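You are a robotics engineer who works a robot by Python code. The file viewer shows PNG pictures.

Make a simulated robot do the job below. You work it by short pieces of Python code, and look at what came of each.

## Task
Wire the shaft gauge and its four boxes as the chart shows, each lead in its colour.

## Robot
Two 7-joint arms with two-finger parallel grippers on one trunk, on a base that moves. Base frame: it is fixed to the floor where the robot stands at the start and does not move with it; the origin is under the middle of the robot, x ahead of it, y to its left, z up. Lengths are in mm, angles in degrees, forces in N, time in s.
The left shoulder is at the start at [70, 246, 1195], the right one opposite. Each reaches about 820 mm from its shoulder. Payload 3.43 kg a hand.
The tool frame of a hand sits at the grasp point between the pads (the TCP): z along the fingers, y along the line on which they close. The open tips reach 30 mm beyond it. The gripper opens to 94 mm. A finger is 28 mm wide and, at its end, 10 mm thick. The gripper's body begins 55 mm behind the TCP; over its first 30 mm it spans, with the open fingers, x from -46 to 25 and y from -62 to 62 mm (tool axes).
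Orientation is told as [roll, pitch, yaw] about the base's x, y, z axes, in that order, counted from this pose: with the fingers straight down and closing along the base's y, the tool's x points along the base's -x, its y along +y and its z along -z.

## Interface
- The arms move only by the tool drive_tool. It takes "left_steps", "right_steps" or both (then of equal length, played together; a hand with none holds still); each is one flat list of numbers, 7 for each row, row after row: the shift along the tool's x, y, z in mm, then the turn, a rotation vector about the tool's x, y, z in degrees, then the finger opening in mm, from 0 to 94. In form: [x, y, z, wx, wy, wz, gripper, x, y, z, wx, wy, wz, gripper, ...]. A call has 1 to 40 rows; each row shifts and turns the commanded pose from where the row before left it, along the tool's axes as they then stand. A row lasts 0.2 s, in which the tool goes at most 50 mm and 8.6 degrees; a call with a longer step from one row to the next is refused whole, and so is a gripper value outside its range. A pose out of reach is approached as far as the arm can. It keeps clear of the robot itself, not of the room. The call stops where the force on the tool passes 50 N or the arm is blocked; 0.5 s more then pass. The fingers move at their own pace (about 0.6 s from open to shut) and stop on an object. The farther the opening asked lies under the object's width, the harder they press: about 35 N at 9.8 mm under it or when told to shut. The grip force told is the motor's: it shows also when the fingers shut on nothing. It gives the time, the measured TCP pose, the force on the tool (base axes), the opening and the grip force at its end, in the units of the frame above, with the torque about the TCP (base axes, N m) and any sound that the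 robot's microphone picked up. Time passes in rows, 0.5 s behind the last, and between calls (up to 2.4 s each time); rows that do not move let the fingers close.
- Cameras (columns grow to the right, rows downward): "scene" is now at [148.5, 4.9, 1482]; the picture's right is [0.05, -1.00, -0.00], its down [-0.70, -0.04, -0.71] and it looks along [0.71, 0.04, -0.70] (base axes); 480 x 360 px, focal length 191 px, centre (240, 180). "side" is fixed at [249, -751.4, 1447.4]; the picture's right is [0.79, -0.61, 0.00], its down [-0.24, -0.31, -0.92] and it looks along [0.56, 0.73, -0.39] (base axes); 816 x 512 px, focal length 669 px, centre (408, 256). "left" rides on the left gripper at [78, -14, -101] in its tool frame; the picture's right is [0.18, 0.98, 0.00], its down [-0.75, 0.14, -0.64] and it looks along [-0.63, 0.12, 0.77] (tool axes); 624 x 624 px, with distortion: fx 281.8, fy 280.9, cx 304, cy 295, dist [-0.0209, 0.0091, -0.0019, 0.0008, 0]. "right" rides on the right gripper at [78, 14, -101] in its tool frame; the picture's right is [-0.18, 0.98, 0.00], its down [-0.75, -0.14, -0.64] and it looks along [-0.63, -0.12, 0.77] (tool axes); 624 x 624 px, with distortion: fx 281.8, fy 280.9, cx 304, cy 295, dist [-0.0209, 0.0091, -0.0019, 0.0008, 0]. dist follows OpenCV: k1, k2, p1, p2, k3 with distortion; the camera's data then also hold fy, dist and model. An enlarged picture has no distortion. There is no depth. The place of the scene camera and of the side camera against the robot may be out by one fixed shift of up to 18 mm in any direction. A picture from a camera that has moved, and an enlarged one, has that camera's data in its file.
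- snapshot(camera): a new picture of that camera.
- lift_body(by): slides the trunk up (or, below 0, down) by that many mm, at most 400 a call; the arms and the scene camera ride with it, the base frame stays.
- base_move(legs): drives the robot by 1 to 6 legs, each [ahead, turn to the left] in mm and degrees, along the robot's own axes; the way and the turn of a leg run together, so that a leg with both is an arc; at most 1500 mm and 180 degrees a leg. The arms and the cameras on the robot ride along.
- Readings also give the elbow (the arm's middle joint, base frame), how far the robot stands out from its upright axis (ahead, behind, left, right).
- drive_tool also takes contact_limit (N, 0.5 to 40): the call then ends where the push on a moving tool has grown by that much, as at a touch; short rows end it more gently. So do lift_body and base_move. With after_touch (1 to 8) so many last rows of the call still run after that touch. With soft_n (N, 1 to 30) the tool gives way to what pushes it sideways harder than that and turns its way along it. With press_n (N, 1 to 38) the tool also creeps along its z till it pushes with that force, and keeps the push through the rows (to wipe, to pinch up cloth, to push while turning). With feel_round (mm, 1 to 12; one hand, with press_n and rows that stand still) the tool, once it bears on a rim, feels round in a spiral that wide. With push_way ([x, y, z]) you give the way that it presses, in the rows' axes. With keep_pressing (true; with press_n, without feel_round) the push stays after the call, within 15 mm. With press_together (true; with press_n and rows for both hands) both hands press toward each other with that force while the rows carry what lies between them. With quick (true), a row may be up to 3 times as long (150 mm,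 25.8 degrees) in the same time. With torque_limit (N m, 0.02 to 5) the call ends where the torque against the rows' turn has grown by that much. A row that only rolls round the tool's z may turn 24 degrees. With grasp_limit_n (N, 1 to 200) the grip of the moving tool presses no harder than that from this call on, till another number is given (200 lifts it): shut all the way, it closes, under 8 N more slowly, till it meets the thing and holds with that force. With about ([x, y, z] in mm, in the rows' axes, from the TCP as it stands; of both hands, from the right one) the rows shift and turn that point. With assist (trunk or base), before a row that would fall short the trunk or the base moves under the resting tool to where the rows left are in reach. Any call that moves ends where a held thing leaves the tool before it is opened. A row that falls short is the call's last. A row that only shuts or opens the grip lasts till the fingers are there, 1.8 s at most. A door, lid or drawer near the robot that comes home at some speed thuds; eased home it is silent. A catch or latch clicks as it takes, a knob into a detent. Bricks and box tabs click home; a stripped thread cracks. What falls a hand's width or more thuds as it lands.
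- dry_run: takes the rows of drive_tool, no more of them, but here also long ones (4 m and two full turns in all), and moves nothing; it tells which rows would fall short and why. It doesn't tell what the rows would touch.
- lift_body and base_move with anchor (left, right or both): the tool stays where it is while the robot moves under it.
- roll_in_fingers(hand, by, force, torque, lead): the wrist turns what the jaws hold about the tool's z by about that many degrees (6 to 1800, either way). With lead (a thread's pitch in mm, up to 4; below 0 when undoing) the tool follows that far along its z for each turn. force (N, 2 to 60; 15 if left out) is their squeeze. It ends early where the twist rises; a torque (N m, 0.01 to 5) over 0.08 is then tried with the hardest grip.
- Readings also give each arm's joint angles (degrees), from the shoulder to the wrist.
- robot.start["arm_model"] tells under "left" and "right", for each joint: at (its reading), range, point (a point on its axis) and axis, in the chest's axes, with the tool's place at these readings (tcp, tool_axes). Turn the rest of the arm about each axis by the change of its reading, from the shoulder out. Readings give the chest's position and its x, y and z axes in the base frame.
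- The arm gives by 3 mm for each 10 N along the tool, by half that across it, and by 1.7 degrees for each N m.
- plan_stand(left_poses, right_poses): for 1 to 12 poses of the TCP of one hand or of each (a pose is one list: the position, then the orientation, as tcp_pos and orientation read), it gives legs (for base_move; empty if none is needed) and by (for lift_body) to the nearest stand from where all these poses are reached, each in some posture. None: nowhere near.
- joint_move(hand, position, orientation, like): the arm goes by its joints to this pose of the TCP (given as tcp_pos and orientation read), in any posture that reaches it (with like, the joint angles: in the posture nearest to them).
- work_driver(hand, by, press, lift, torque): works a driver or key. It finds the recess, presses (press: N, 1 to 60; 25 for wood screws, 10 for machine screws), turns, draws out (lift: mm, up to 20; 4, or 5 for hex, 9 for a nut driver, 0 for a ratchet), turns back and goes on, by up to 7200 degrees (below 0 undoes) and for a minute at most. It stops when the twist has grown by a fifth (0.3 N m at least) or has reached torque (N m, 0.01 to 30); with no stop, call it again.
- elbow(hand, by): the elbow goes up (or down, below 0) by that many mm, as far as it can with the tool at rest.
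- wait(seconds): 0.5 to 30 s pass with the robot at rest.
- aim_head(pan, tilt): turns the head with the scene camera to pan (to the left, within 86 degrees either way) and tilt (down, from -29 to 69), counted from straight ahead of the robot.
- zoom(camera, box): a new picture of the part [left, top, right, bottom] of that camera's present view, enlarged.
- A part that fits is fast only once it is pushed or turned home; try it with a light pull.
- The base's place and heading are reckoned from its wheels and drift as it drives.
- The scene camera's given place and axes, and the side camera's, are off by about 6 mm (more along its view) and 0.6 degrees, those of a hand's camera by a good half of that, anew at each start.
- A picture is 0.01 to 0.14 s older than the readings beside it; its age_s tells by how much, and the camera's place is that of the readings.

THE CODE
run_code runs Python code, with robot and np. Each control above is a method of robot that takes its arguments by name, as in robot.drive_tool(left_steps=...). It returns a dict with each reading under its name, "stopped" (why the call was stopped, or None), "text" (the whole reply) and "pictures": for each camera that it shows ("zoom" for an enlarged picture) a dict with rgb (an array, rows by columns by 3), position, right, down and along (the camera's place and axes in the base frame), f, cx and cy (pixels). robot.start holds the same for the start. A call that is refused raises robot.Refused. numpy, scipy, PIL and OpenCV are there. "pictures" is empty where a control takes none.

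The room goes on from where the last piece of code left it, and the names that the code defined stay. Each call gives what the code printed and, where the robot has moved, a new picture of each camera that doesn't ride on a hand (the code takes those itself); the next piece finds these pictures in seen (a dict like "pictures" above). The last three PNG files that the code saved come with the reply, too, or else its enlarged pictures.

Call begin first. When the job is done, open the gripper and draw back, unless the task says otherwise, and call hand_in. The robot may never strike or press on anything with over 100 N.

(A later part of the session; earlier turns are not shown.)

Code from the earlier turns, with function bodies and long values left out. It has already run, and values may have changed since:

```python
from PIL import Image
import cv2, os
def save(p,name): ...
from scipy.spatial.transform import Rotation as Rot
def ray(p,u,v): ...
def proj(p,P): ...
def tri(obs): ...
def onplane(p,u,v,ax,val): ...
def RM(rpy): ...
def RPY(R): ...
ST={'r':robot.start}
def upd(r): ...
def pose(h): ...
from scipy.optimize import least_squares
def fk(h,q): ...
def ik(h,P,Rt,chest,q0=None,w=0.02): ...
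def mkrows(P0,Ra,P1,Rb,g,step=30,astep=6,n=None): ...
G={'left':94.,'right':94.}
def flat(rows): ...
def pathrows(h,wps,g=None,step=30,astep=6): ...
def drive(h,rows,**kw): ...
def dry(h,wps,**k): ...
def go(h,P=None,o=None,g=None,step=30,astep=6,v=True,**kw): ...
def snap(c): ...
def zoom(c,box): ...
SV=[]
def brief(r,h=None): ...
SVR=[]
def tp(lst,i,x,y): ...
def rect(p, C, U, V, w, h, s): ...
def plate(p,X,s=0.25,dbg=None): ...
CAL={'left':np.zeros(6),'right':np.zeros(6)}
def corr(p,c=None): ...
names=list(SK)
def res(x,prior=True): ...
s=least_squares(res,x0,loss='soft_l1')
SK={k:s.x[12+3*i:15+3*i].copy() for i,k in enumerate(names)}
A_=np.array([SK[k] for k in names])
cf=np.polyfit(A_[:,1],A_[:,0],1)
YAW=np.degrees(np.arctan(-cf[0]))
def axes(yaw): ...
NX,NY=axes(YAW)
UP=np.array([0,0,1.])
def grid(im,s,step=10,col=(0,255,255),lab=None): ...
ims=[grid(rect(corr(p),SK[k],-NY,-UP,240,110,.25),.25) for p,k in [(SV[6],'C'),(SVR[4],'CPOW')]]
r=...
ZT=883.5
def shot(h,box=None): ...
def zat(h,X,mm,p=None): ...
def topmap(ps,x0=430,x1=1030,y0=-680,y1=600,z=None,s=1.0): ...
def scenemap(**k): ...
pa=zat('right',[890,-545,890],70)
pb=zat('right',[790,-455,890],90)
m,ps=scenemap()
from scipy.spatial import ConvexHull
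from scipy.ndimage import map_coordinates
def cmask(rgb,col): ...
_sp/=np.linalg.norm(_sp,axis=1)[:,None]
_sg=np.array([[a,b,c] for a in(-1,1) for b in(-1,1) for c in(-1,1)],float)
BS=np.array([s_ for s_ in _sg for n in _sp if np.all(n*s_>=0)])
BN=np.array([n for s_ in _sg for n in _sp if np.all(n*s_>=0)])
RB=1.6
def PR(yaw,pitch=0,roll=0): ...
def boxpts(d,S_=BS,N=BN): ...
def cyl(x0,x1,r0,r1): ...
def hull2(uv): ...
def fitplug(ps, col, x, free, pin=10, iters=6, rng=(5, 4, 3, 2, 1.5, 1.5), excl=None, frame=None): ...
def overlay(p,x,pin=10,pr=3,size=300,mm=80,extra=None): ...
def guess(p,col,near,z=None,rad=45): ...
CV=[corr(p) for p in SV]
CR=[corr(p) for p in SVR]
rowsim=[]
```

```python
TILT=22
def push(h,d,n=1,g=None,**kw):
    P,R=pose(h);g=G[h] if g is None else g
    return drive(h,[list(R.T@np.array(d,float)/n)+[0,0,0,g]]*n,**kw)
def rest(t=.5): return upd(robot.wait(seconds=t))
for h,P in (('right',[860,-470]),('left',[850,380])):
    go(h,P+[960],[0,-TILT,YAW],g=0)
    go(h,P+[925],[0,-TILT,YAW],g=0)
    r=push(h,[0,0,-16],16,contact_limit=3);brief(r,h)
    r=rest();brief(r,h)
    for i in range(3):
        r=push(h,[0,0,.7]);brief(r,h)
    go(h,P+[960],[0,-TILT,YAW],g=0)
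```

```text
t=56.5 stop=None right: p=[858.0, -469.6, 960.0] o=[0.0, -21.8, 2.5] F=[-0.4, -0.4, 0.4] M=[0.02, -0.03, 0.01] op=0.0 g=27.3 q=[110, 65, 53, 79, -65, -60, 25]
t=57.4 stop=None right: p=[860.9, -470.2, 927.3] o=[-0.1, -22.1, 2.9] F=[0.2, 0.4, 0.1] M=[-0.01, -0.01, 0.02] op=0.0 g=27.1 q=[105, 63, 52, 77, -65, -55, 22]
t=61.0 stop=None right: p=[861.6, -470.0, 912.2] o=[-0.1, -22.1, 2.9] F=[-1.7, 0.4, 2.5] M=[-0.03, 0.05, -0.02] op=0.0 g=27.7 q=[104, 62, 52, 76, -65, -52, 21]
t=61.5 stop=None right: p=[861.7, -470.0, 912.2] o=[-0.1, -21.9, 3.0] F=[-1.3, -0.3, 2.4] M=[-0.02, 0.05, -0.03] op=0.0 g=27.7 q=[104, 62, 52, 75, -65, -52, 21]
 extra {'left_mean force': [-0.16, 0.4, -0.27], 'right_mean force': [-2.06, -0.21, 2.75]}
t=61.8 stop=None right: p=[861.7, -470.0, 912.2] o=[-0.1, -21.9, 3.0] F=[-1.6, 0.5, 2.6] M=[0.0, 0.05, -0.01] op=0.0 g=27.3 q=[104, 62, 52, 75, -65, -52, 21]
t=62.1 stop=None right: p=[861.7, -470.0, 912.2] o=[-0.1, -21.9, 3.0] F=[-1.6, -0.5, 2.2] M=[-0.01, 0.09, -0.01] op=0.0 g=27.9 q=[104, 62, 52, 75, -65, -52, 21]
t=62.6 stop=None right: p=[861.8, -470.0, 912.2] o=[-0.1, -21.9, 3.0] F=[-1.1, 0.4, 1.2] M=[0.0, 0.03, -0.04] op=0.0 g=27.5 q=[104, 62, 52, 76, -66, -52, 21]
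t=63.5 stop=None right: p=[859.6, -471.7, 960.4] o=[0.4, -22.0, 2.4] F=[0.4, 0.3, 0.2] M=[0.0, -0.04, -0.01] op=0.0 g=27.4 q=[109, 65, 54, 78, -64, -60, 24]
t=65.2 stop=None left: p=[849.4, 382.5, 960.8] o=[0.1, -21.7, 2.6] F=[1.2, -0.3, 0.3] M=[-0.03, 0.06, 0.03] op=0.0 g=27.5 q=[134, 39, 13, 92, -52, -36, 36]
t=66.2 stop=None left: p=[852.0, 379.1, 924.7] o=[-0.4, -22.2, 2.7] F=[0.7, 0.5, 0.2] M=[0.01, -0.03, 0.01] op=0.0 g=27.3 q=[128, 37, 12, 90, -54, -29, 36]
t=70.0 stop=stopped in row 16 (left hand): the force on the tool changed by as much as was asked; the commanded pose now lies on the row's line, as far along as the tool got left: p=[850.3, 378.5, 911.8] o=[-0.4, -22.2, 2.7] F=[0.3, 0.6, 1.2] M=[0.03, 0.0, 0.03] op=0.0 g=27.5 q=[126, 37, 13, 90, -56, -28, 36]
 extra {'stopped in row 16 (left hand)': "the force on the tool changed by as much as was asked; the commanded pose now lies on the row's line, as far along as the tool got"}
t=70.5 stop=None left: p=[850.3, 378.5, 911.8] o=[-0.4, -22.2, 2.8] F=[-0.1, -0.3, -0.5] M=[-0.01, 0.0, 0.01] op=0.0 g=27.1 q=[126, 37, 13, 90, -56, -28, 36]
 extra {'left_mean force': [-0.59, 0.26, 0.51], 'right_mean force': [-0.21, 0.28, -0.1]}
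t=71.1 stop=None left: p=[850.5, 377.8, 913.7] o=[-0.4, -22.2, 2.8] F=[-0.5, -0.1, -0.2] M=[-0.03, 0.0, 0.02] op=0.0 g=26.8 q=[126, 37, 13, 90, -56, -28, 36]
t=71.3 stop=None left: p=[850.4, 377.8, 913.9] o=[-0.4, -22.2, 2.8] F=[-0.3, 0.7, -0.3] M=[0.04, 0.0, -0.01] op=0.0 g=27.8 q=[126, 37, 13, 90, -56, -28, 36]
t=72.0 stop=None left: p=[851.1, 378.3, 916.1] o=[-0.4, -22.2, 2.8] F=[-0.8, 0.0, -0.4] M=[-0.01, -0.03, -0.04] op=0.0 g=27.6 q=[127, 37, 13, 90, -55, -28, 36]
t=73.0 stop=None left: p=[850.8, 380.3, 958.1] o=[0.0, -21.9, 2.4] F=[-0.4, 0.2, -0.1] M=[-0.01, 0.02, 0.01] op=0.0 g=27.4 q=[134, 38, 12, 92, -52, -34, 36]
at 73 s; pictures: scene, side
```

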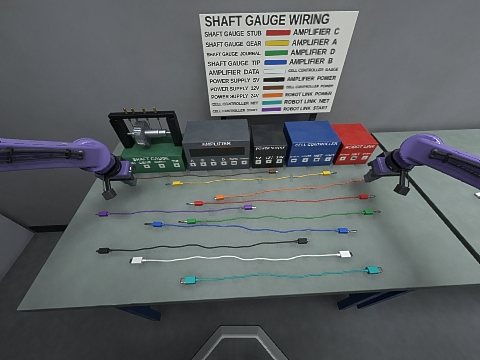

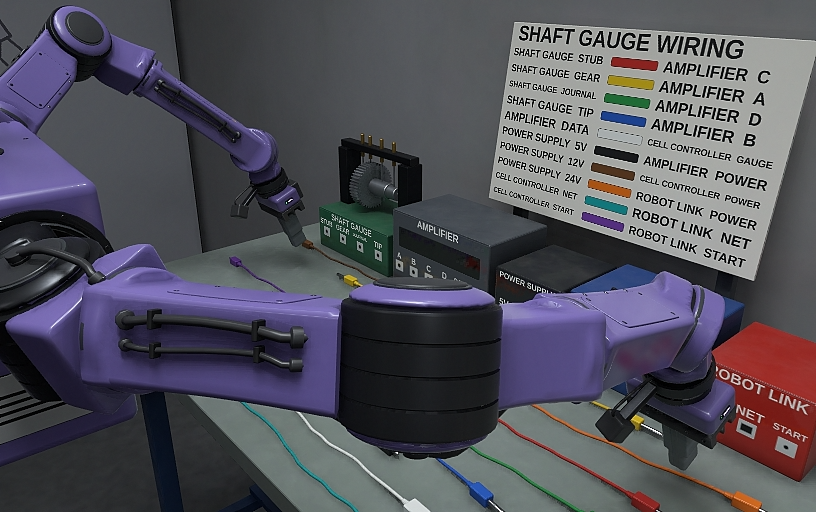

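```python
go('right',[820,-150,980],[0,-TILT,0],g=16)
go('left',[800,300,1040],[0,-TILT,0],g=94)
print(dry('left',[([820,30,1060],[0,-35,-90])])['text'])
go('left',[820,30,1060],[0,-35,-90],g=94);rest()
p=shot('left');P,R=pose('right')
im=grid(rect(p,P+R@[0,20,-20],-R[:,0]*-1,R[:,2],160,200,.25),.25)
save(p,'b.png');Image.fromarray(im).save('a.png')
```

```text
t=75.8 stop=None right: p=[820.7, -150.4, 980.4] o=[-0.1, -22.1, 0.3] F=[0.3, 0.4, -0.2] M=[0.01, 0.02, 0.02] op=16.0 g=0.0 q=[116, 35, 53, 103, -78, -65, 86]
t=77.4 stop=None left: p=[801.2, 302.1, 1039.7] o=[0.3, -22.1, -0.3] F=[0.1, -0.4, 0.0] M=[0.03, 0.02, -0.05] op=93.5 g=0.1 q=[152, 32, 11, 110, -50, -39, 47]
every row is in reach
t=81.2 stop=None left: p=[818.3, 28.2, 1060.9] o=[0.1, -35.2, -90.0] F=[0.9, 0.4, -0.4] M=[-0.01, 0.03, 0.04] op=93.5 g=0.0 q=[110, 29, 65, 84, -25, -63, -37]
at 82 s; pictures: scene, side, b.png, a.png
```

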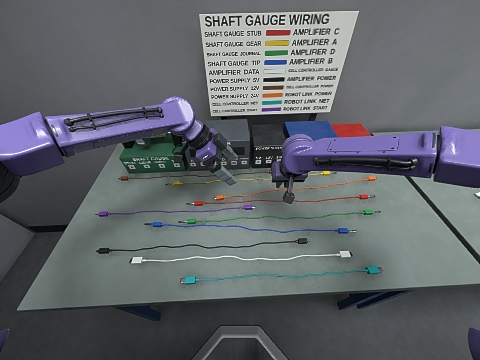

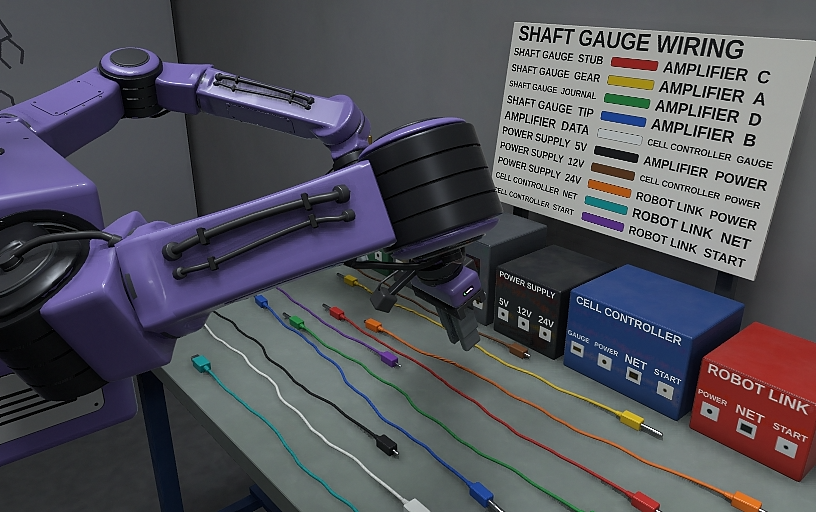

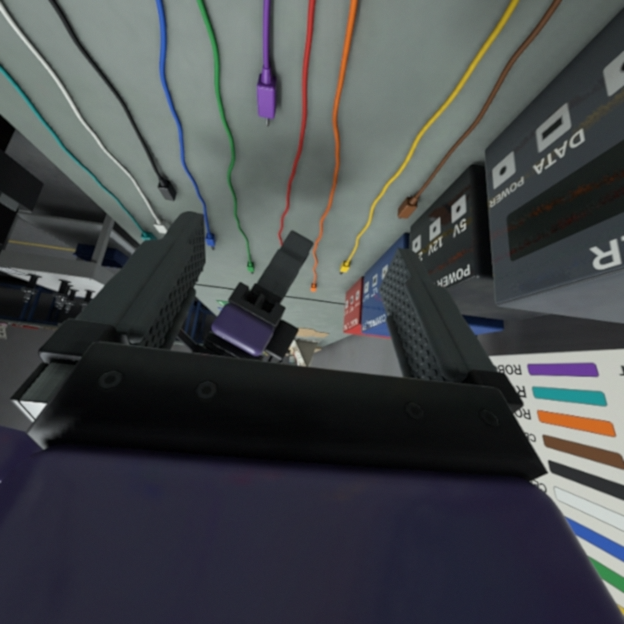

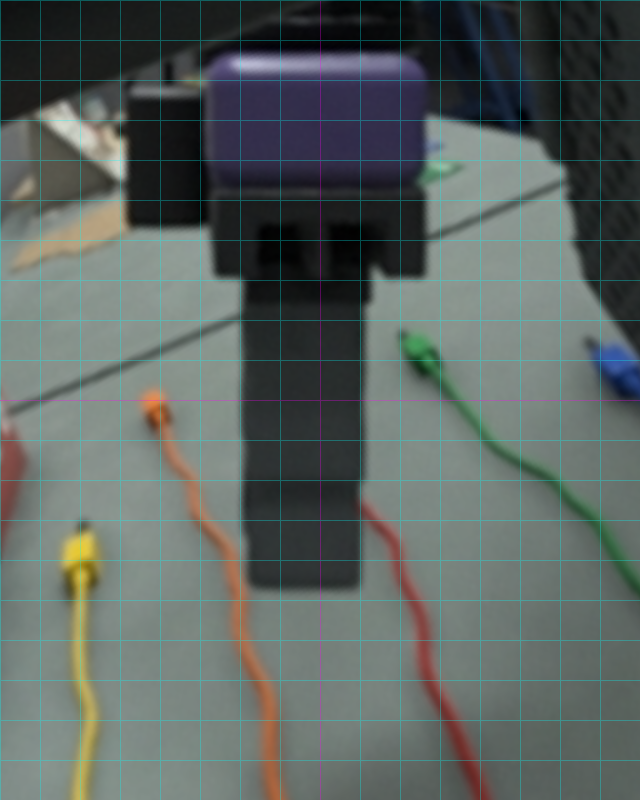

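```python
def grip(h,g,n=1,**kw): return drive(h,[[0,0,0,0,0,0,g]]*n,**kw)
def fingerov(p,op,k=1):
    im=p['rgb'].copy();P,R=p['P'],p['R']
    for sg in(-1,1):
        for y in (op/2,op/2+10):
            pts=np.array([[14,sg*y,0],[14,sg*y,30],[-14,sg*y,30],[-14,sg*y,0]])
            cv2.polylines(im,[np.round(proj(p,pts@R.T+P)*16).astype(np.int32)],False,(255,0,255) if y==op/2 else (0,255,255),1,cv2.LINE_AA,4)
    return im
go('left',[800,200,1000],[0,-TILT,0],g=94)
FV={}
for h in('left','right'):
    for g in (94,16):
        grip(h,g);r=rest();FV[h,g]=(shot(h,[160,130,450,420]),r[h+'_opening'])
ims=[fingerov(*FV[k])[:420] for k in FV]
Image.fromarray(np.vstack([np.hstack(ims[:2]),np.hstack(ims[2:])])).save('a.png')
```

```text
t=85.4 stop=None left: p=[800.3, 199.2, 1002.6] o=[0.0, -21.9, -0.2] F=[-0.3, 0.0, 0.0] M=[0.0, 0.0, -0.01] op=93.5 g=0.1 q=[146, 9, 13, 110, -41, -25, 52]
at 90 s; pictures: scene, side, a.png
```

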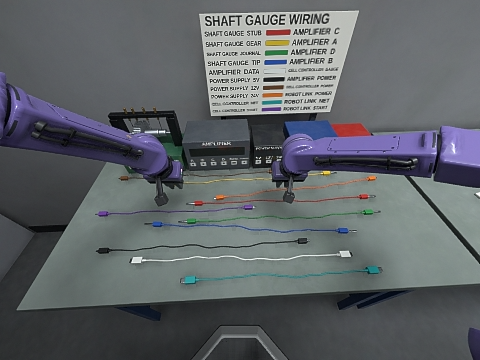

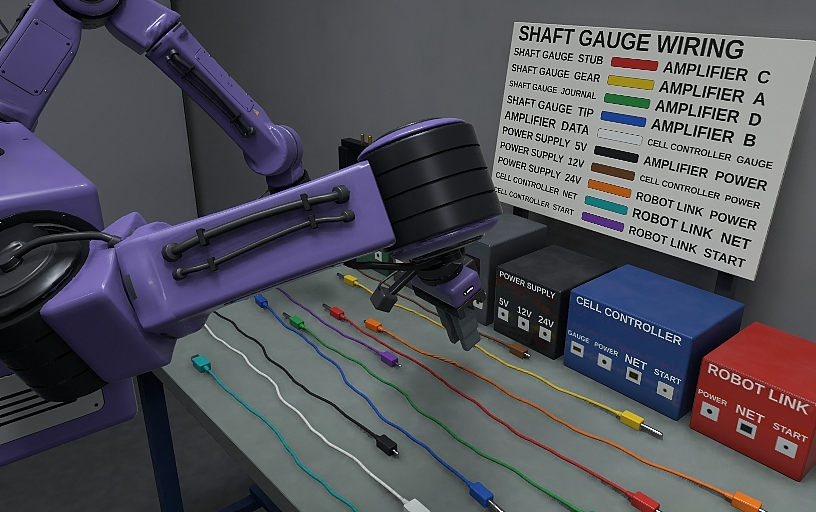

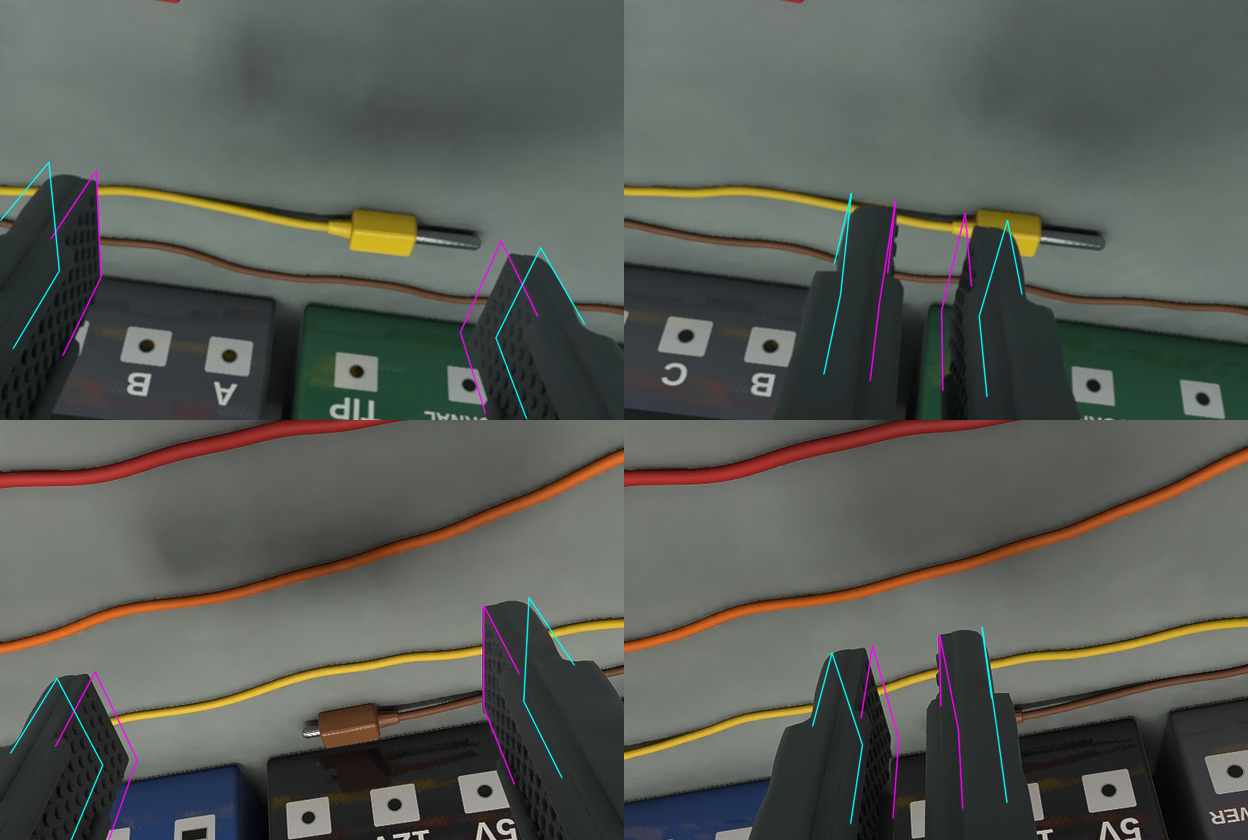

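```python
go('right',[780,-330,1060],[0,-30,0],g=94,v=False)
def survey(h,lst):
    out=[]
    for P,o in lst:
        t=dry(h,[(P,o)])['text']
        if t!='every row is in reach': print(P,o,t[:80]); continue
        r=go(h,P,o,g=94,v=False);rest();out.append(shot(h))
        if r['stopped']: break
    return out
SV2=survey('left',[([840,250,1000],[0,0,0]),([830,250,1000],[25,-20,0]),([830,250,1000],[-25,-20,0]),([850,200,985],[0,-48,0]),([840,150,1000],[0,-25,45]),([840,170,1020],[20,-5,20]),([840,280,1000],[0,-25,-45]),([840,280,1010],[-20,-5,-20]),([880,230,975],[0,-22,0]),([780,230,1050],[0,-15,0]),([880,130,975],[0,-22,0]),([880,370,975],[0,-22,0])])
go('left',[780,330,1060],[0,-30,0],v=False)
SR2=survey('right',[([860,-250,1000],[0,0,0]),([850,-250,1000],[25,-20,0]),([850,-250,1000],[-25,-20,0]),([870,-200,985],[0,-48,0]),([860,-300,1000],[0,-25,45]),([860,-280,1020],[20,-5,20]),([860,-170,1000],[0,-25,-45]),([860,-170,1010],[-20,-5,-20]),([900,-230,975],[0,-22,0]),([800,-230,1050],[0,-15,0]),([890,-50,975],[0,-22,0]),([910,-440,975],[0,-22,0])])
go('right',[780,-330,1060],[0,-30,0])
print(len(SV2),len(SR2))
```

```text
[840, 280, 1000] [0, -25, -45] left hand would fall short: row 9, 10, 11, 12, 13 (row 9: joint 7 at its end (1 
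[840, 280, 1010] [-20, -5, -20] left hand would fall short: row 6, 7, 8, 9, 10 (row 6: joint 7 at its end (1 is 
t=153.1 stop=None right: p=[780.4, -327.9, 1060.4] o=[0.2, -29.8, -0.3] F=[-0.2, -0.1, -0.3] M=[-0.01, 0.0, -0.01] op=93.4 g=0.0 q=[161, 50, 10, 118, -72, -45, 59]
10 12
at 153 s; pictures: scene, side
```

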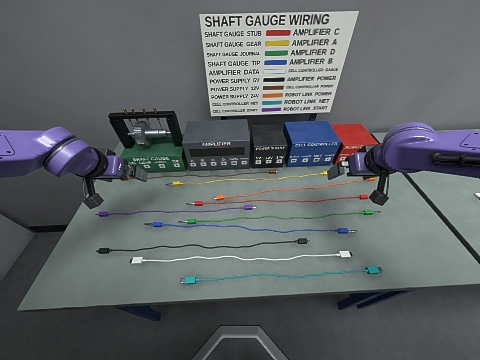

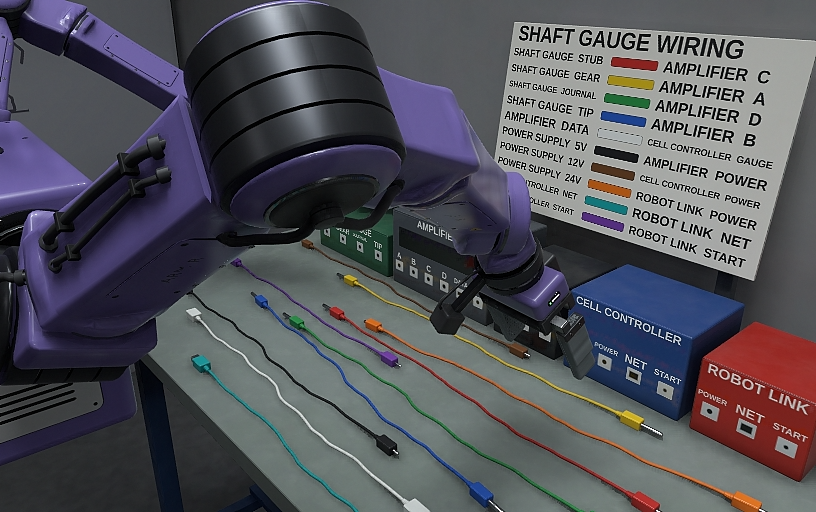

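```python
VS=[corr(p) for p in SV+SVR+SV2+SR2]
def plate(p,X,s=0.2,nx=None):
    ny=NY if nx is None else np.cross(UP,nx)
    im=rect(p,X,-ny,-UP,36,36,s);g=im.min(2).astype(float);n=len(g)
    hi=np.percentile(g[n//4:-n//4,n//4:-n//4],70);lo=np.percentile(g,25)
    if hi-lo<30: return None
    m=(g>(hi+lo)/2).astype(np.uint8)
    m=cv2.morphologyEx(m,cv2.MORPH_OPEN,np.ones((5,5),np.uint8))
    cs,_=cv2.findContours(m,cv2.RETR_EXTERNAL,cv2.CHAIN_APPROX_NONE)
    cs=[c for c in cs if cv2.pointPolygonTest(c,(n/2,n/2),False)>0]
    if not cs: return None
    c=cs[0];M=cv2.moments(c);x_,y_,w,h=cv2.boundingRect(c)
    if M['m00']<0.88*w*h or not(21.3<w*s<24.5 and 19.3<h*s<22.3): return None
    u=(M['m10']/M['m00']-(n-1)/2)*s;v=(M['m01']/M['m00']-(n-1)/2)*s
    return np.array(X)-u*ny-v*UP,w*s,h*s
OBS=[]
for k,X in SK.items():
    for i,p in enumerate(VS):
        if np.linalg.norm(X-p['position'])>360: continue
        a=plate(p,X)
        if a: OBS.append((k,i,proj(p,a[0])))
print(len(OBS))
MT={}
for h in('left','right'):
    T=[(p['R'].T@(p['raw']['position']-p['P']),p['R'].T@np.stack([p['raw'][k] for k in('right','down','along')],1)) for p in VS if p['hand']==h]
    t=np.mean([a for a,b in T],0);Rm=Rot.from_matrix([b for a,b in T]).mean().as_matrix();MT[h]=(t,Rm)
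    print(h,t,np.std([a for a,b in T],0),np.std([np.degrees(Rot.from_matrix(Rm.T@b).as_rotvec()) for a,b in T],0))
def fromtcp(p):
    t,Rm=MT[p['hand']];q=dict(p);A=p['R']@Rm;q['raw']={'position':p['P']+p['R']@t,'right':A[:,0],'down':A[:,1],'along':A[:,2]};return q
def ba(views,sp,sa):
    byv=[[(names.index(k),uv) for k,j,uv in OBS if j==i] for i in range(len(views))]
    def res(x):
        cal={'left':x[:6],'right':x[6:12]};X=x[12:72].reshape(-1,3);dv=x[72:].reshape(-1,6);out=[]
        for i,p in enumerate(views):
            if byv[i]: out.append((np.atleast_2d(proj(corr(p,cal[p['hand']]+dv[i]),X[[a for a,b in byv[i]]]))-np.array([b for a,b in byv[i]])).ravel()/.15)
        return np.r_[np.concatenate(out),x[:3]/4,x[3:6]/.4,x[6:9]/4,x[9:12]/.4,(dv[:,:3]/sp).ravel(),(dv[:,3:]/sa).ravel()]
    s=least_squares(res,np.r_[CAL['left'],CAL['right'],np.array([SK[k] for k in names]).ravel(),np.zeros(6*len(views))],loss='soft_l1',f_scale=2,max_nfev=8)
    sd=np.sqrt(np.diag(np.linalg.inv(s.jac.T@s.jac)))
    print('cost',s.cost,'dv sd',s.x[72:].reshape(-1,6).std(0));print(s.x[:6],sd[:6]);print(s.x[6:12],sd[6:12]);return s
s1=ba(VS,.5,.15);s2=ba([fromtcp(p) for p in VS],.5,.15)
print(np.c_[s1.x[12:72].reshape(-1,3),s2.x[12:72].reshape(-1,3)])
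```

```text
199
left [  77.2   -14.03 -101.87] [0.86 0.67 0.77] [0.06 0.11 0.09]
right [  78.05   14.17 -101.3 ] [0.78 0.85 0.91] [0.09 0.1  0.07]
cost 282.7732794387341 dv sd [0.02 0.03 0.03 0.13 0.11 0.07]
[ 3.27 -2.91  5.76 -0.25  0.   -0.05] [0.45 0.66 0.46 0.12 0.08 0.07]
[ 6.02 -1.91  0.29 -0.18  0.12  0.01] [0.4  0.59 0.44 0.1  0.07 0.07]
cost 370.2787052296134 dv sd [0.03 0.03 0.06 0.11 0.12 0.06]
[ 3.27 -2.91  5.89 -0.25  0.01 -0.05] [0.46 0.66 0.47 0.12 0.08 0.07]
[ 5.92 -1.84  0.3  -0.14  0.14  0.03] [0.41 0.6  0.45 0.1  0.08 0.07]
[[ 957.04  430.8   921.82  956.98  430.78  921.87]
 [ 959.83  370.69  921.72  959.82  370.65  921.73]
 [ 962.49  310.73  921.63  962.5   310.67  921.59]
 [ 965.29  250.58  921.5   965.29  250.57  921.48]
 [ 968.46  184.65  921.38  968.41  184.69  921.33]
 [ 969.95  142.82  921.44  969.96  142.84  921.43]
 [ 972.02  101.15  921.26  972.01  101.14  921.26]
 [ 973.73   59.42  921.33  973.75   59.38  921.32]
 [ 975.65   17.7   921.25  975.71   17.65  921.22]
 [ 977.52  -23.97  921.19  977.59  -23.99  921.15]
 [ 980.05  -81.6   921.14  980.12  -81.55  921.13]
 [ 981.85 -125.01  921.23  981.91 -124.98  921.22]
 [ 984.54 -168.27  920.71  984.56 -168.25  920.73]
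 [ 986.89 -228.52  920.84  986.87 -228.55  920.92]
 [ 989.11 -276.07  920.85  989.1  -276.02  920.9 ]
 [ 991.28 -323.51  920.8   991.24 -323.46  920.84]
 [ 993.22 -370.9   920.87  993.31 -370.77  920.84]
 [ 996.75 -432.99  920.64  996.73 -432.95  920.61]
 [ 998.32 -479.41  920.84  998.3  -479.44  920.83]
 [ 999.49 -525.75  921.28  999.49 -525.79  921.3 ]]
at 153 s; pictures: none, as the robot has not moved
```

```python
def gn(f,x,it=4,eps=1e-3,c=2.):
    x=np.array(x,float)
    for _ in range(it):
        r0=f(x);J=np.stack([(f(x+eps*e)-r0)/eps for e in np.eye(len(x))],1);w=1/np.sqrt(1+(r0/c)**2)
        H=J.T@(J*w[:,None]);x=x-np.linalg.solve(H,J.T@(w*r0))
    return x,f(x),np.sqrt(np.diag(np.linalg.inv(H)))
def ba(views,sp,sa):
    byv=[[(names.index(k),uv) for k,j,uv in OBS if j==i] for i in range(len(views))]
    def res(x):
        cal={'left':x[:6],'right':x[6:12]};X=x[12:72].reshape(-1,3);dv=x[72:].reshape(-1,6);out=[]
        for i,p in enumerate(views):
            if byv[i]: out.append((np.atleast_2d(proj(corr(p,cal[p['hand']]+dv[i]),X[[a for a,b in byv[i]]]))-np.array([b for a,b in byv[i]])).ravel()/.15)
        return np.r_[np.concatenate(out),x[:3]/4,x[3:6]/.4,x[6:9]/4,x[9:12]/.4,(dv[:,:3]/sp).ravel(),(dv[:,3:]/sa).ravel()]
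    x,r_,sd=gn(res,np.r_[CAL['left'],CAL['right'],np.array([SK[k] for k in names]).ravel(),np.zeros(6*len(views))])
    print('cost',(r_**2).sum()/2,'px',np.sqrt(np.mean(r_[:2*len(OBS)]**2))*.15,'dv sd',x[72:].reshape(-1,6).std(0));print(x[:6],sd[:6]);print(x[6:12],sd[6:12]);return x
s1=ba(VS,.5,.15);s2=ba([fromtcp(p) for p in VS],.5,.15)
print(np.c_[s1[12:72].reshape(-1,3),s2[12:72].reshape(-1,3)])
```

```text
cost 89.78195804852051 px 0.0736714301741418 dv sd [0.28 0.21 0.45 0.08 0.06 0.08]
[ 3.17 -2.61  5.83 -0.12 -0.03 -0.07] [0.43 0.63 0.45 0.12 0.07 0.07]
[ 5.82 -2.    0.31 -0.2   0.13  0.02] [0.39 0.57 0.42 0.1  0.07 0.07]
cost 84.83869288650263 px 0.0724674261037796 dv sd [0.26 0.15 0.47 0.07 0.08 0.05]
[ 2.42 -2.71  6.78 -0.14  0.05 -0.16] [0.43 0.63 0.44 0.11 0.07 0.07]
[ 5.99 -0.8   1.29 -0.11  0.16 -0.09] [0.39 0.57 0.42 0.1  0.07 0.07]
[[ 957.14  430.48  921.28  956.38  429.1   921.58]
 [ 959.64  370.3   921.4   959.25  369.42  921.57]
 [ 962.41  310.32  921.23  962.31  309.74  921.33]
 [ 965.07  250.16  921.28  965.21  249.87  921.33]
 [ 968.08  184.28  921.26  968.36  184.2   921.32]
 [ 969.83  142.49  921.29  970.3   142.52  921.32]
 [ 971.77  100.78  921.21  972.37  100.9   921.25]
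 [ 973.6    59.11  921.27  974.53   59.25  921.2 ]
 [ 975.51   17.4   921.23  976.6    17.58  921.13]
 [ 977.39  -24.29  921.2   978.61  -24.07  921.1 ]
 [ 980.03  -81.8   921.16  981.26  -81.6   921.16]
 [ 981.99 -125.14  921.18  983.29 -124.97  921.22]
 [ 984.03 -168.46  921.08  985.34 -168.29  921.18]
 [ 986.54 -228.72  921.13  987.89 -228.54  921.3 ]
 [ 988.8  -276.23  921.07  990.19 -276.04  921.3 ]
 [ 990.98 -323.61  920.98  992.46 -323.38  921.22]
 [ 993.17 -370.9   920.95  994.81 -370.69  921.18]
 [ 996.19 -433.    920.82  997.74 -432.87  921.15]
 [ 998.26 -479.46  920.75 1000.08 -479.53  920.98]
 [ 999.7  -525.81  921.1  1002.47 -526.27  920.91]]
at 153 s; pictures: none, as the robot has not moved
```

```python
sm=(s1+s2)/2;CAL['left']=sm[:6].copy();CAL['right']=sm[6:12].copy()
A_=sm[12:72].reshape(-1,3);cf=np.polyfit(A_[:,1],A_[:,0],1);YAW=np.degrees(np.arctan(-cf[0]));NX,NY=axes(YAW)
SK={k:np.array([np.polyval(cf,A_[i,1]),A_[i,1],921.2]) for i,k in enumerate(names)};print(YAW,cf)
ZT=880.3
def fuse(p):
    h=p['hand'];t,Rm=MT[h];raw=p.get('raw',p)
    A=np.stack([raw[k] for k in('right','down','along')],1);Rc=Rot.from_matrix(A@Rm.T);Rt=Rot.from_matrix([Rc.as_matrix(),p['R']]).mean().as_matrix()
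    Pc=raw['position']-Rt@t;P=(Pc+p['P'])/2
    if np.linalg.norm(Pc-p['P'])>5: print('WARN pose mismatch',Pc-p['P']);P=Pc;Rt=Rc.as_matrix()
    q=dict(p);q['P'],q['R']=P,Rt;return corr(fromtcp(q))
def shot(h,box=None):
    r=robot.snapshot(camera=h) if box is None else robot.zoom(camera=h,box=[float(x) for x in box])
    p=dict(list(r['pictures'].values())[0]) if box is not None else dict(r['pictures'][h])
    p['hand']=h
    if h in('left','right'):
        p['P'],p['R']=pose(h);return fuse(p)
    return corr(p)
VF=[fuse(p) for p in VS]
known=[]
for col,near,yaw,pin in [('red',(822,-460),-86,30),('orange',(912,-529),-80,10),('yellow',(895,244),93,30),('purple',(780,-35),-86,14),('brown',(965,-140),-86,10),('brown',(925,470),90,10),('yellow',(950,-355),-86,30),('orange',(825,70),93,10),('red',(800,145),90,30)]:
    vs=[p for p in VF if np.linalg.norm(p['position'][:2]-near)<300 and guess(p,col,near) is not None]
    vs=[p for p in vs if 20<proj(p,[*near,ZT])[1]<200 and 20<proj(p,[*near,ZT])[0]<600][:6]
    if len(vs)<2: continue
    g=np.median([guess(p,col,near) for p in vs],0);x,e,n=fitplug(vs,col,[*g,ZT+7,yaw,0,0,28,14,14],[0,1,2,3],pin=pin);print(col,len(vs),x[:4],round(e,2),n)
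    if e<.5: known.append((col,x))
go('right',[760,-420,1120],[0,-30,0],v=False);go('left',[760,420,1120],[0,-30,0],v=False)
m,ps=scenemap();pts=[]
for col,x in known:
    for p in ps[1:]:
        uv=proj(p,x[:3]+[15,0,0])
        if 30<uv[0]<450 and 30<uv[1]<330:
            g=guess(p,col,x[:2]+[15,0],z=ZT+7)
            if g is not None: pts.append((p,x[:3],proj(p,[*g,ZT+7])));break
def f(c): return np.r_[np.concatenate([(proj(corr(p,c),X)-uv)/1.5 for p,X,uv in pts]),c[:3]/12,c[3:]/.6]
c,r_,sd=gn(f,np.zeros(6));print(c,r_);CAL['scene']=c
m,ps=scenemap();Image.fromarray(m).save('a.png')
```

```text
2.661854117449889 [ -0.05 976.76]
red 5 [ 823.68 -459.77  889.25  -87.18] 0.3 296
orange 4 [ 912.95 -529.29  888.92  -81.12] 0.38 248
yellow 6 [893.78 243.41 888.73  94.96] 0.33 393
purple 4 [781.22 -35.25 887.87 -87.8 ] 0.63 249
brown 5 [ 956.21 -141.34  889.12  -86.83] 0.6 302
yellow 5 [ 943.25 -359.17  888.55  -85.24] 0.44 327
orange 6 [823.94  67.95 888.06  98.6 ] 0.36 357
red 6 [799.29 143.92 887.67  92.28] 0.37 348
[ 9.41 10.79 15.63 -0.28 -0.14  0.36] [-0.38 -0.21 -0.3   0.16 -0.29 -0.18  0.71  0.26  0.1   0.11  0.32  0.01  0.78  0.9   1.3  -0.47 -0.23  0.59]
at 156 s; pictures: scene, side, a.png
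```

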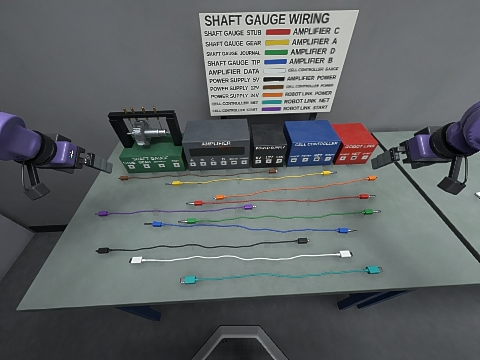

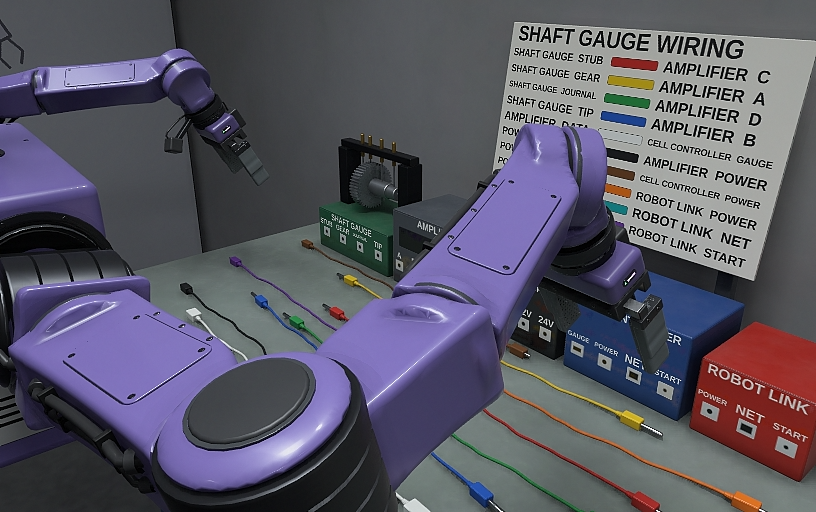

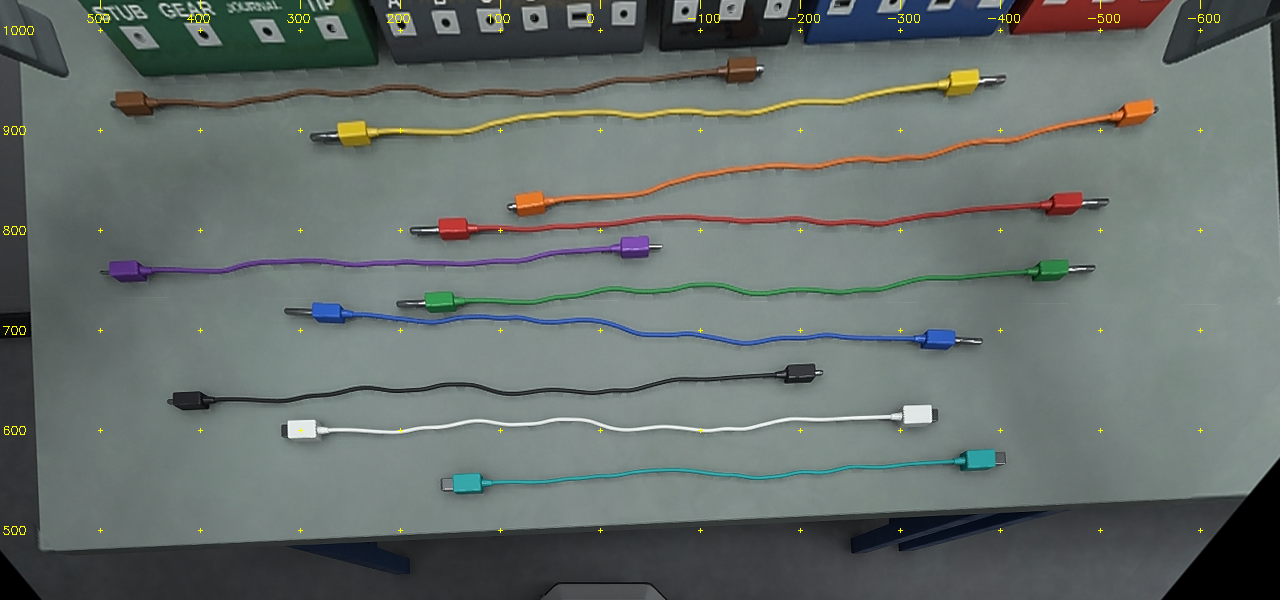

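```python
ZP=888.2;ZG=912.0
PIN=dict(red=30,yellow=30,green=30,blue=30,brown=9.5,black=9.5,orange=9.5,purple=14,white=12,teal=12)
DIM={c:[28,14,14] for c in PIN}
BACK=14.
def ori(yaw,t=None): return [0,-(TILT if t is None else t),yaw]
def gpose(x,dz=0): return np.r_[x[:2]-BACK*axes(x[3])[0][:2],ZG+dz]
def fpose(h):
    p=shot(h);return p['P'],p['R'],p
def settle(h,P,o,tol=.7,n=3,**kw):
    Rt=RM(o) if np.ndim(o)==1 else o
    for i in range(n):
        rest();Pf,Rf,p=fpose(h);e=np.array(P)-Pf;rv=np.degrees(Rot.from_matrix(Rf.T@Rt).as_rotvec())
        if np.linalg.norm(e)<tol and np.linalg.norm(rv)<.35: return p
        k=1 if np.linalg.norm(e)>2 else .8
        r=drive(h,mkrows(Pf,Rf,Pf+k*e,Rf@Rot.from_rotvec(np.radians(rv)*k).as_matrix(),G[h],10,3),**kw)
        if r['stopped']: print('settle stopped',r['stopped']);break
    rest();return shot(h)
def isfinger(p,q):
    u,v=int(round(q[0])),int(round(q[1]))
    if not(0<=u<624 and 0<=v<624): return True
    m=p.get('fm');return bool(m[v,u]) if m is not None else False
def addfm(p,op):
    m=np.zeros(p['rgb'].shape[:2],np.uint8)
    for sg in(-1,1):
        for z0,z1,t in((-50,31,11),(-50,9,19)):
            pts=np.array([[a,sg*b,c] for a in(-15,15) for b in(op/2-.7,op/2+t) for c in(z0,z1)])
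            cv2.fillConvexPoly(m,np.round(hull2(proj(p,pts@p['R'].T+p['P']))).astype(np.int32),1)
    p['fm']=m;return p
def look(h,col,x,free=[0,1,3],mm=90):
    x=np.array(x,float);p=addfm(zat(h,x[:3],mm),ST['r'][h+'_opening'])
    g=guess(p,col,x[:2],z=x[2],rad=30)
    if g is not None and np.linalg.norm(g-x[:2])>2: x[:2]=g
    x,e,n=fitplug([p],col,x,free,pin=PIN[col],excl=isfinger);print('fit',col,x[:6],round(e,2),n)
    return x,p
def X0(col,x,y,yaw): return np.array([x,y,ZP,yaw,0,0,*DIM[col]],float)
def ovs(lst,col,name='a.png',size=400,mm=80): Image.fromarray(np.hstack([overlay(p,x,PIN[col],size=size,mm=mm) for x,p in lst])).save(name)
x=X0('yellow',893.8,243.4,95)
print(ST['r']['left_joint angles'])
wp=[([830,260,1020],ori(50)),(gpose(x,50),ori(95))]
print(dry('left',wp+[(gpose(x),ori(95)),([850,250,960],ori(95)),([850,500,960],ori(95))],step=45,astep=8)['text'])
```

```text
[170.7, 81.2, 18.4, 115.4, 64.0, 80.4, -172.6]
every row is in reach
at 156 s; pictures: scene, side
```

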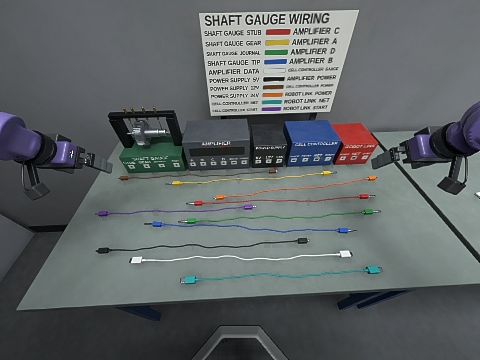

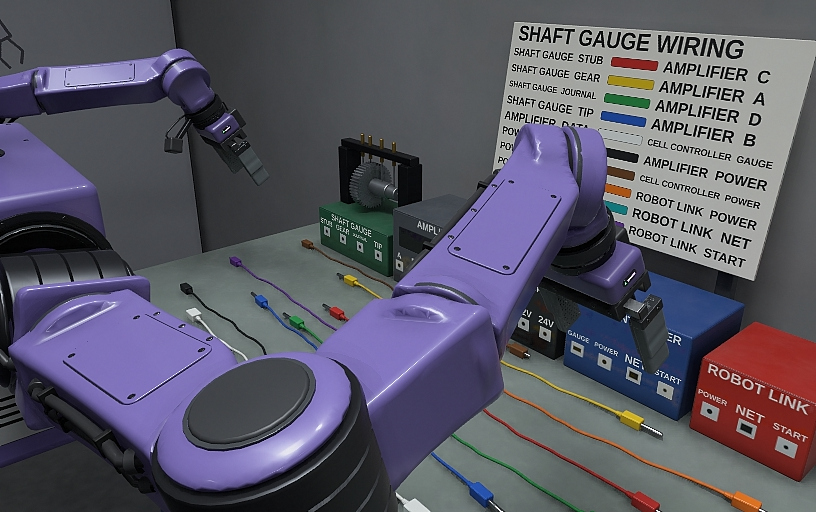

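```python
def jmove(h,P,o,like=None):
    r=upd(robot.joint_move(hand=h,position=[float(v) for v in P],orientation=[float(v) for v in o],**({'like':[float(v) for v in like]} if like is not None else {})));brief(r,h);return r
jmove('left',[740,380,1100],[0,-10,0],[155,35,10,105,-35,-60,35])
t=dry('left',wp+[(gpose(x),ori(95)),([850,250,960],ori(95)),([850,500,960],ori(95))],step=45,astep=8)['text'];print(t)
if t=='every row is in reach':
    G['left']=36
    for P,o in wp: go('left',P,o)
    rest();x,p=look('left','yellow',x);ovs([(x,p)],'yellow');save(shot('left'),'b.png')
```

```text
t=160.3 stop=None left: p=[739.3, 379.4, 1099.6] o=[-0.2, -10.0, -0.1] F=[-0.2, -0.3, -0.2] M=[-0.04, 0.0, -0.01] op=93.5 g=0.0 q=[169, 39, 0, 108, -28, -65, 32]
every row is in reach
t=162.7 stop=None left: p=[830.4, 262.6, 1021.0] o=[0.2, -22.2, 50.2] F=[-0.6, 0.2, -0.2] M=[0.01, -0.01, 0.03] op=35.9 g=0.1 q=[143, -4, 4, 96, -19, -43, 89]
t=165.0 stop=None left: p=[895.1, 227.1, 962.5] o=[-0.1, -22.2, 95.0] F=[0.7, -0.7, 0.3] M=[0.02, -0.02, 0.0] op=35.9 g=0.0 q=[112, -13, -5, 52, 9, -78, 133]
fit yellow [892.61 243.83 888.2   95.15   0.     0.  ] 0.23 59
at 166 s; pictures: scene, side, a.png, b.png
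```

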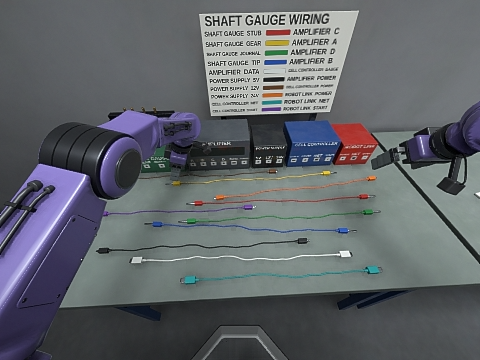

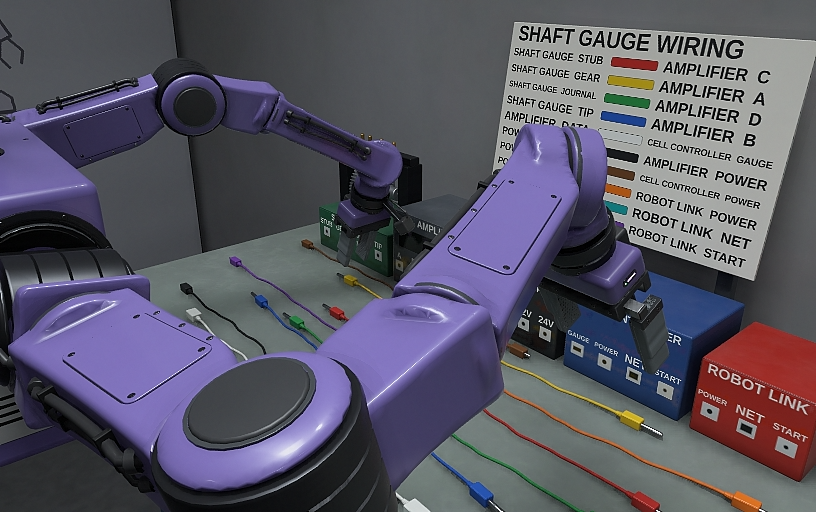

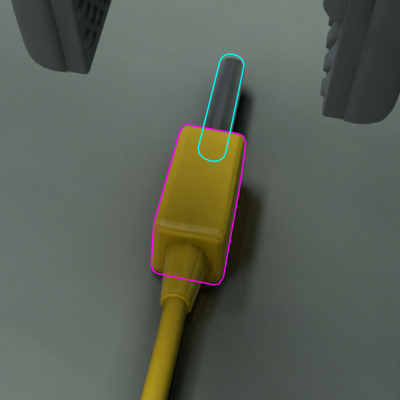

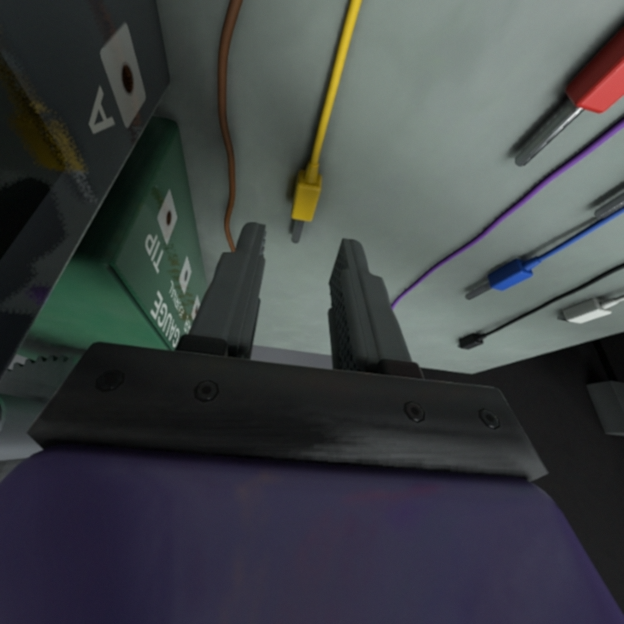

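```python
pf=shot('left')
for uv in((95,343),(497,387),(28,430),(547,475)):
    o,d=ray(pf,*uv);o=pf['R'].T@(o-pf['P']);d=pf['R'].T@d;print(o+d*(25-o[0])/d[0])
HELD={}
def intool(p,x):
    return p['R'].T@(x[:3]-p['P']),p['R'].T@PR(*x[3:6])
def down_and_grab(h,col,x,op=30,t=None):
    go(h,gpose(x,14),ori(x[3],t),g=op,v=False,step=15,contact_limit=8)
    p=settle(h,gpose(x,5),ori(x[3],t),contact_limit=6)
    x2,p2=look(h,col,x)
    if np.linalg.norm(x2[:2]-x[:2])>1.2 or abs(x2[3]-x[3])>2.5:
        if np.linalg.norm(x2[:2]-x[:2])>5: print('big change');return x2,p2,None
        settle(h,gpose(x2,5),ori(x2[3],t),n=2,contact_limit=6);x2,p2=look(h,col,x2)
    r=push(h,[0,0,-9],9,contact_limit=2.5);print('touch',r[h+'_tcp_pos'],r[h+'_contact_force'],bool(r['stopped']))
    push(h,[0,0,.6])
    grip(h,16);r=grip(h,0,2);r=rest();brief(r,h)
    x3,p3=look(h,col,x2);HELD[h]=(col,)+intool(p3,x3)
    print('in tool',HELD[h][1],'rel yaw',x3[3]-RPY(p3['R'])[2],'ahead/left/up',PR(x3[3]).T@(x3[:3]-p3['P']))
    return x3,p3,(x2,p2)
x3,p3,pre=down_and_grab('left','yellow',x)
ovs([pre,(x3,p3)],'yellow',size=500)
```

```text
[ 25.   -44.3  -58.69]
[ 25.    45.94 -58.11]
[ 25.   -44.69 -76.17]
[ 25.    45.57 -76.98]
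fit yellow [892.76 242.87 888.2   94.74   0.     0.  ] 0.25 44
touch [891.6, 229.7, 912.6] [0.1, 0.0, -0.3] True
t=176.2 stop=None left: p=[892.4, 229.4, 913.2] o=[-0.1, -22.1, 95.4] F=[0.1, -0.6, 0.3] M=[-0.02, 0.06, 0.0] op=12.8 g=35.1 q=[107, -13, -6, 50, 8, -74, 133]
 extra {'left_mean force': [-0.12, 0.02, 0.33], 'right_mean force': [-0.1, 0.12, 0.01]}
fit yellow [885.99 243.89 888.2  102.53   0.     0.  ] 0.17 14
in tool [-3.86  5.56 29.47] rel yaw 7.167120166365834 ahead/left/up [ 15.25   3.68 -25.85]
at 176 s; pictures: scene, side, a.png
```

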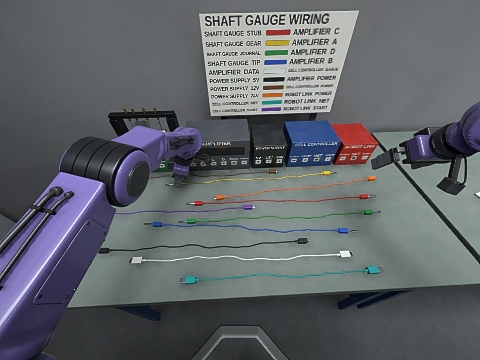

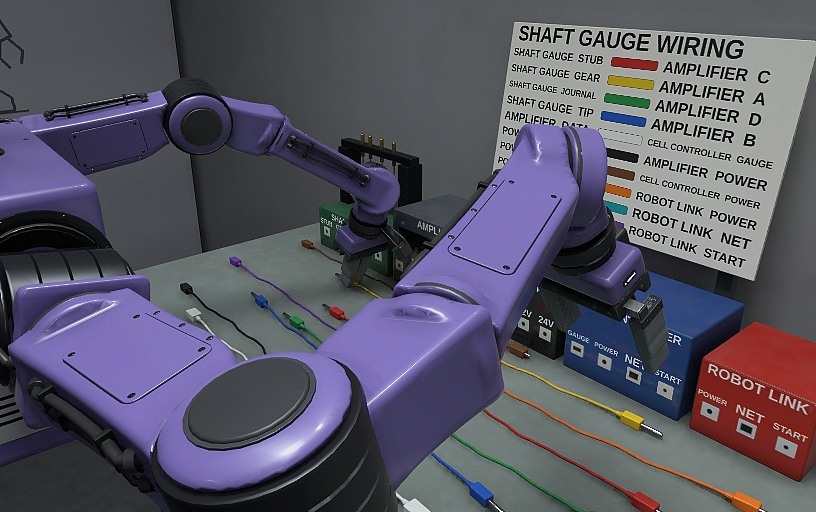

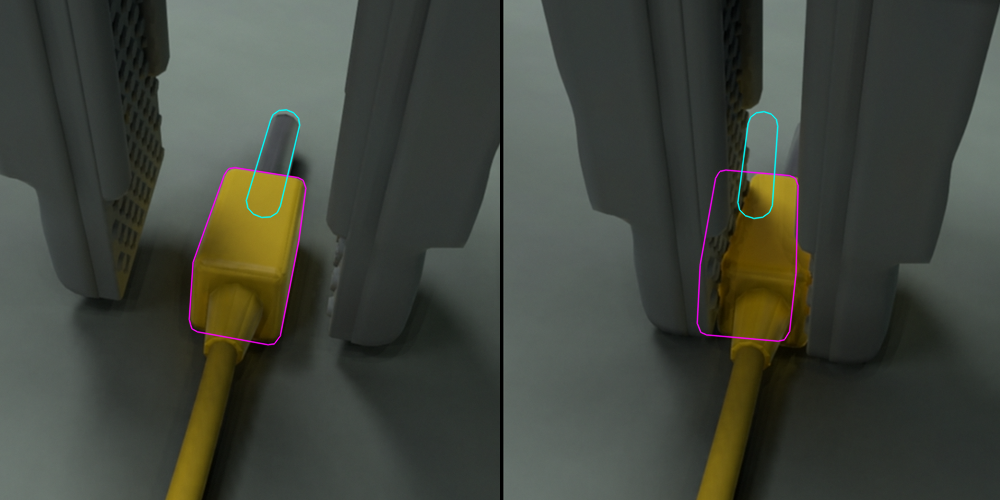

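```python
def setheld(h,col,xpre,p3,t=None):
    yaw=RPY(p3['R'])[2];x=np.array(xpre,float);x[3]=yaw;ny=axes(yaw)[1]
    x[:3]-=ny*((x[:3]-p3['P'])@ny);x[2]=p3['P'][2]-(ZG+.9-ZP)
    HELD[h]=(col,)+intool(p3,x);print('held ahead/left/up',PR(yaw).T@(x[:3]-p3['P']));return x
def heldx(h,P=None,R=None):
    col,t,Rr=HELD[h]
    if P is None: P,R=pose(h)
    e=Rot.from_matrix(R@Rr).as_euler('xyz',degrees=True)
    return np.r_[P+R@t,e[2],e[1],e[0],DIM[col]]
xh=setheld('left','yellow',pre[0],p3)
go('left',[880,235,950],None,step=15)
go('left',[840,230,970],ori(0))
go('right',[800,-150,1060],ori(30,30),v=False)
print(dry('right',[([840,60,1000],ori(85,40))])['text'])
```

```text
held ahead/left/up [ 13.03  -0.   -24.7 ]
t=177.3 stop=None left: p=[878.8, 235.5, 950.5] o=[-0.1, -22.0, 95.3] F=[0.5, 0.0, 0.2] M=[-0.01, 0.03, 0.01] op=12.8 g=34.4 q=[115, -13, -6, 59, 8, -73, 131]
t=181.0 stop=None left: p=[841.6, 231.2, 969.6] o=[0.0, -22.2, 0.2] F=[-0.2, 0.1, 0.0] M=[0.02, -0.03, 0.02] op=12.8 g=35.2 q=[137, 11, 11, 100, -40, -24, 44]
every row is in reach
at 184 s; pictures: scene, side
```

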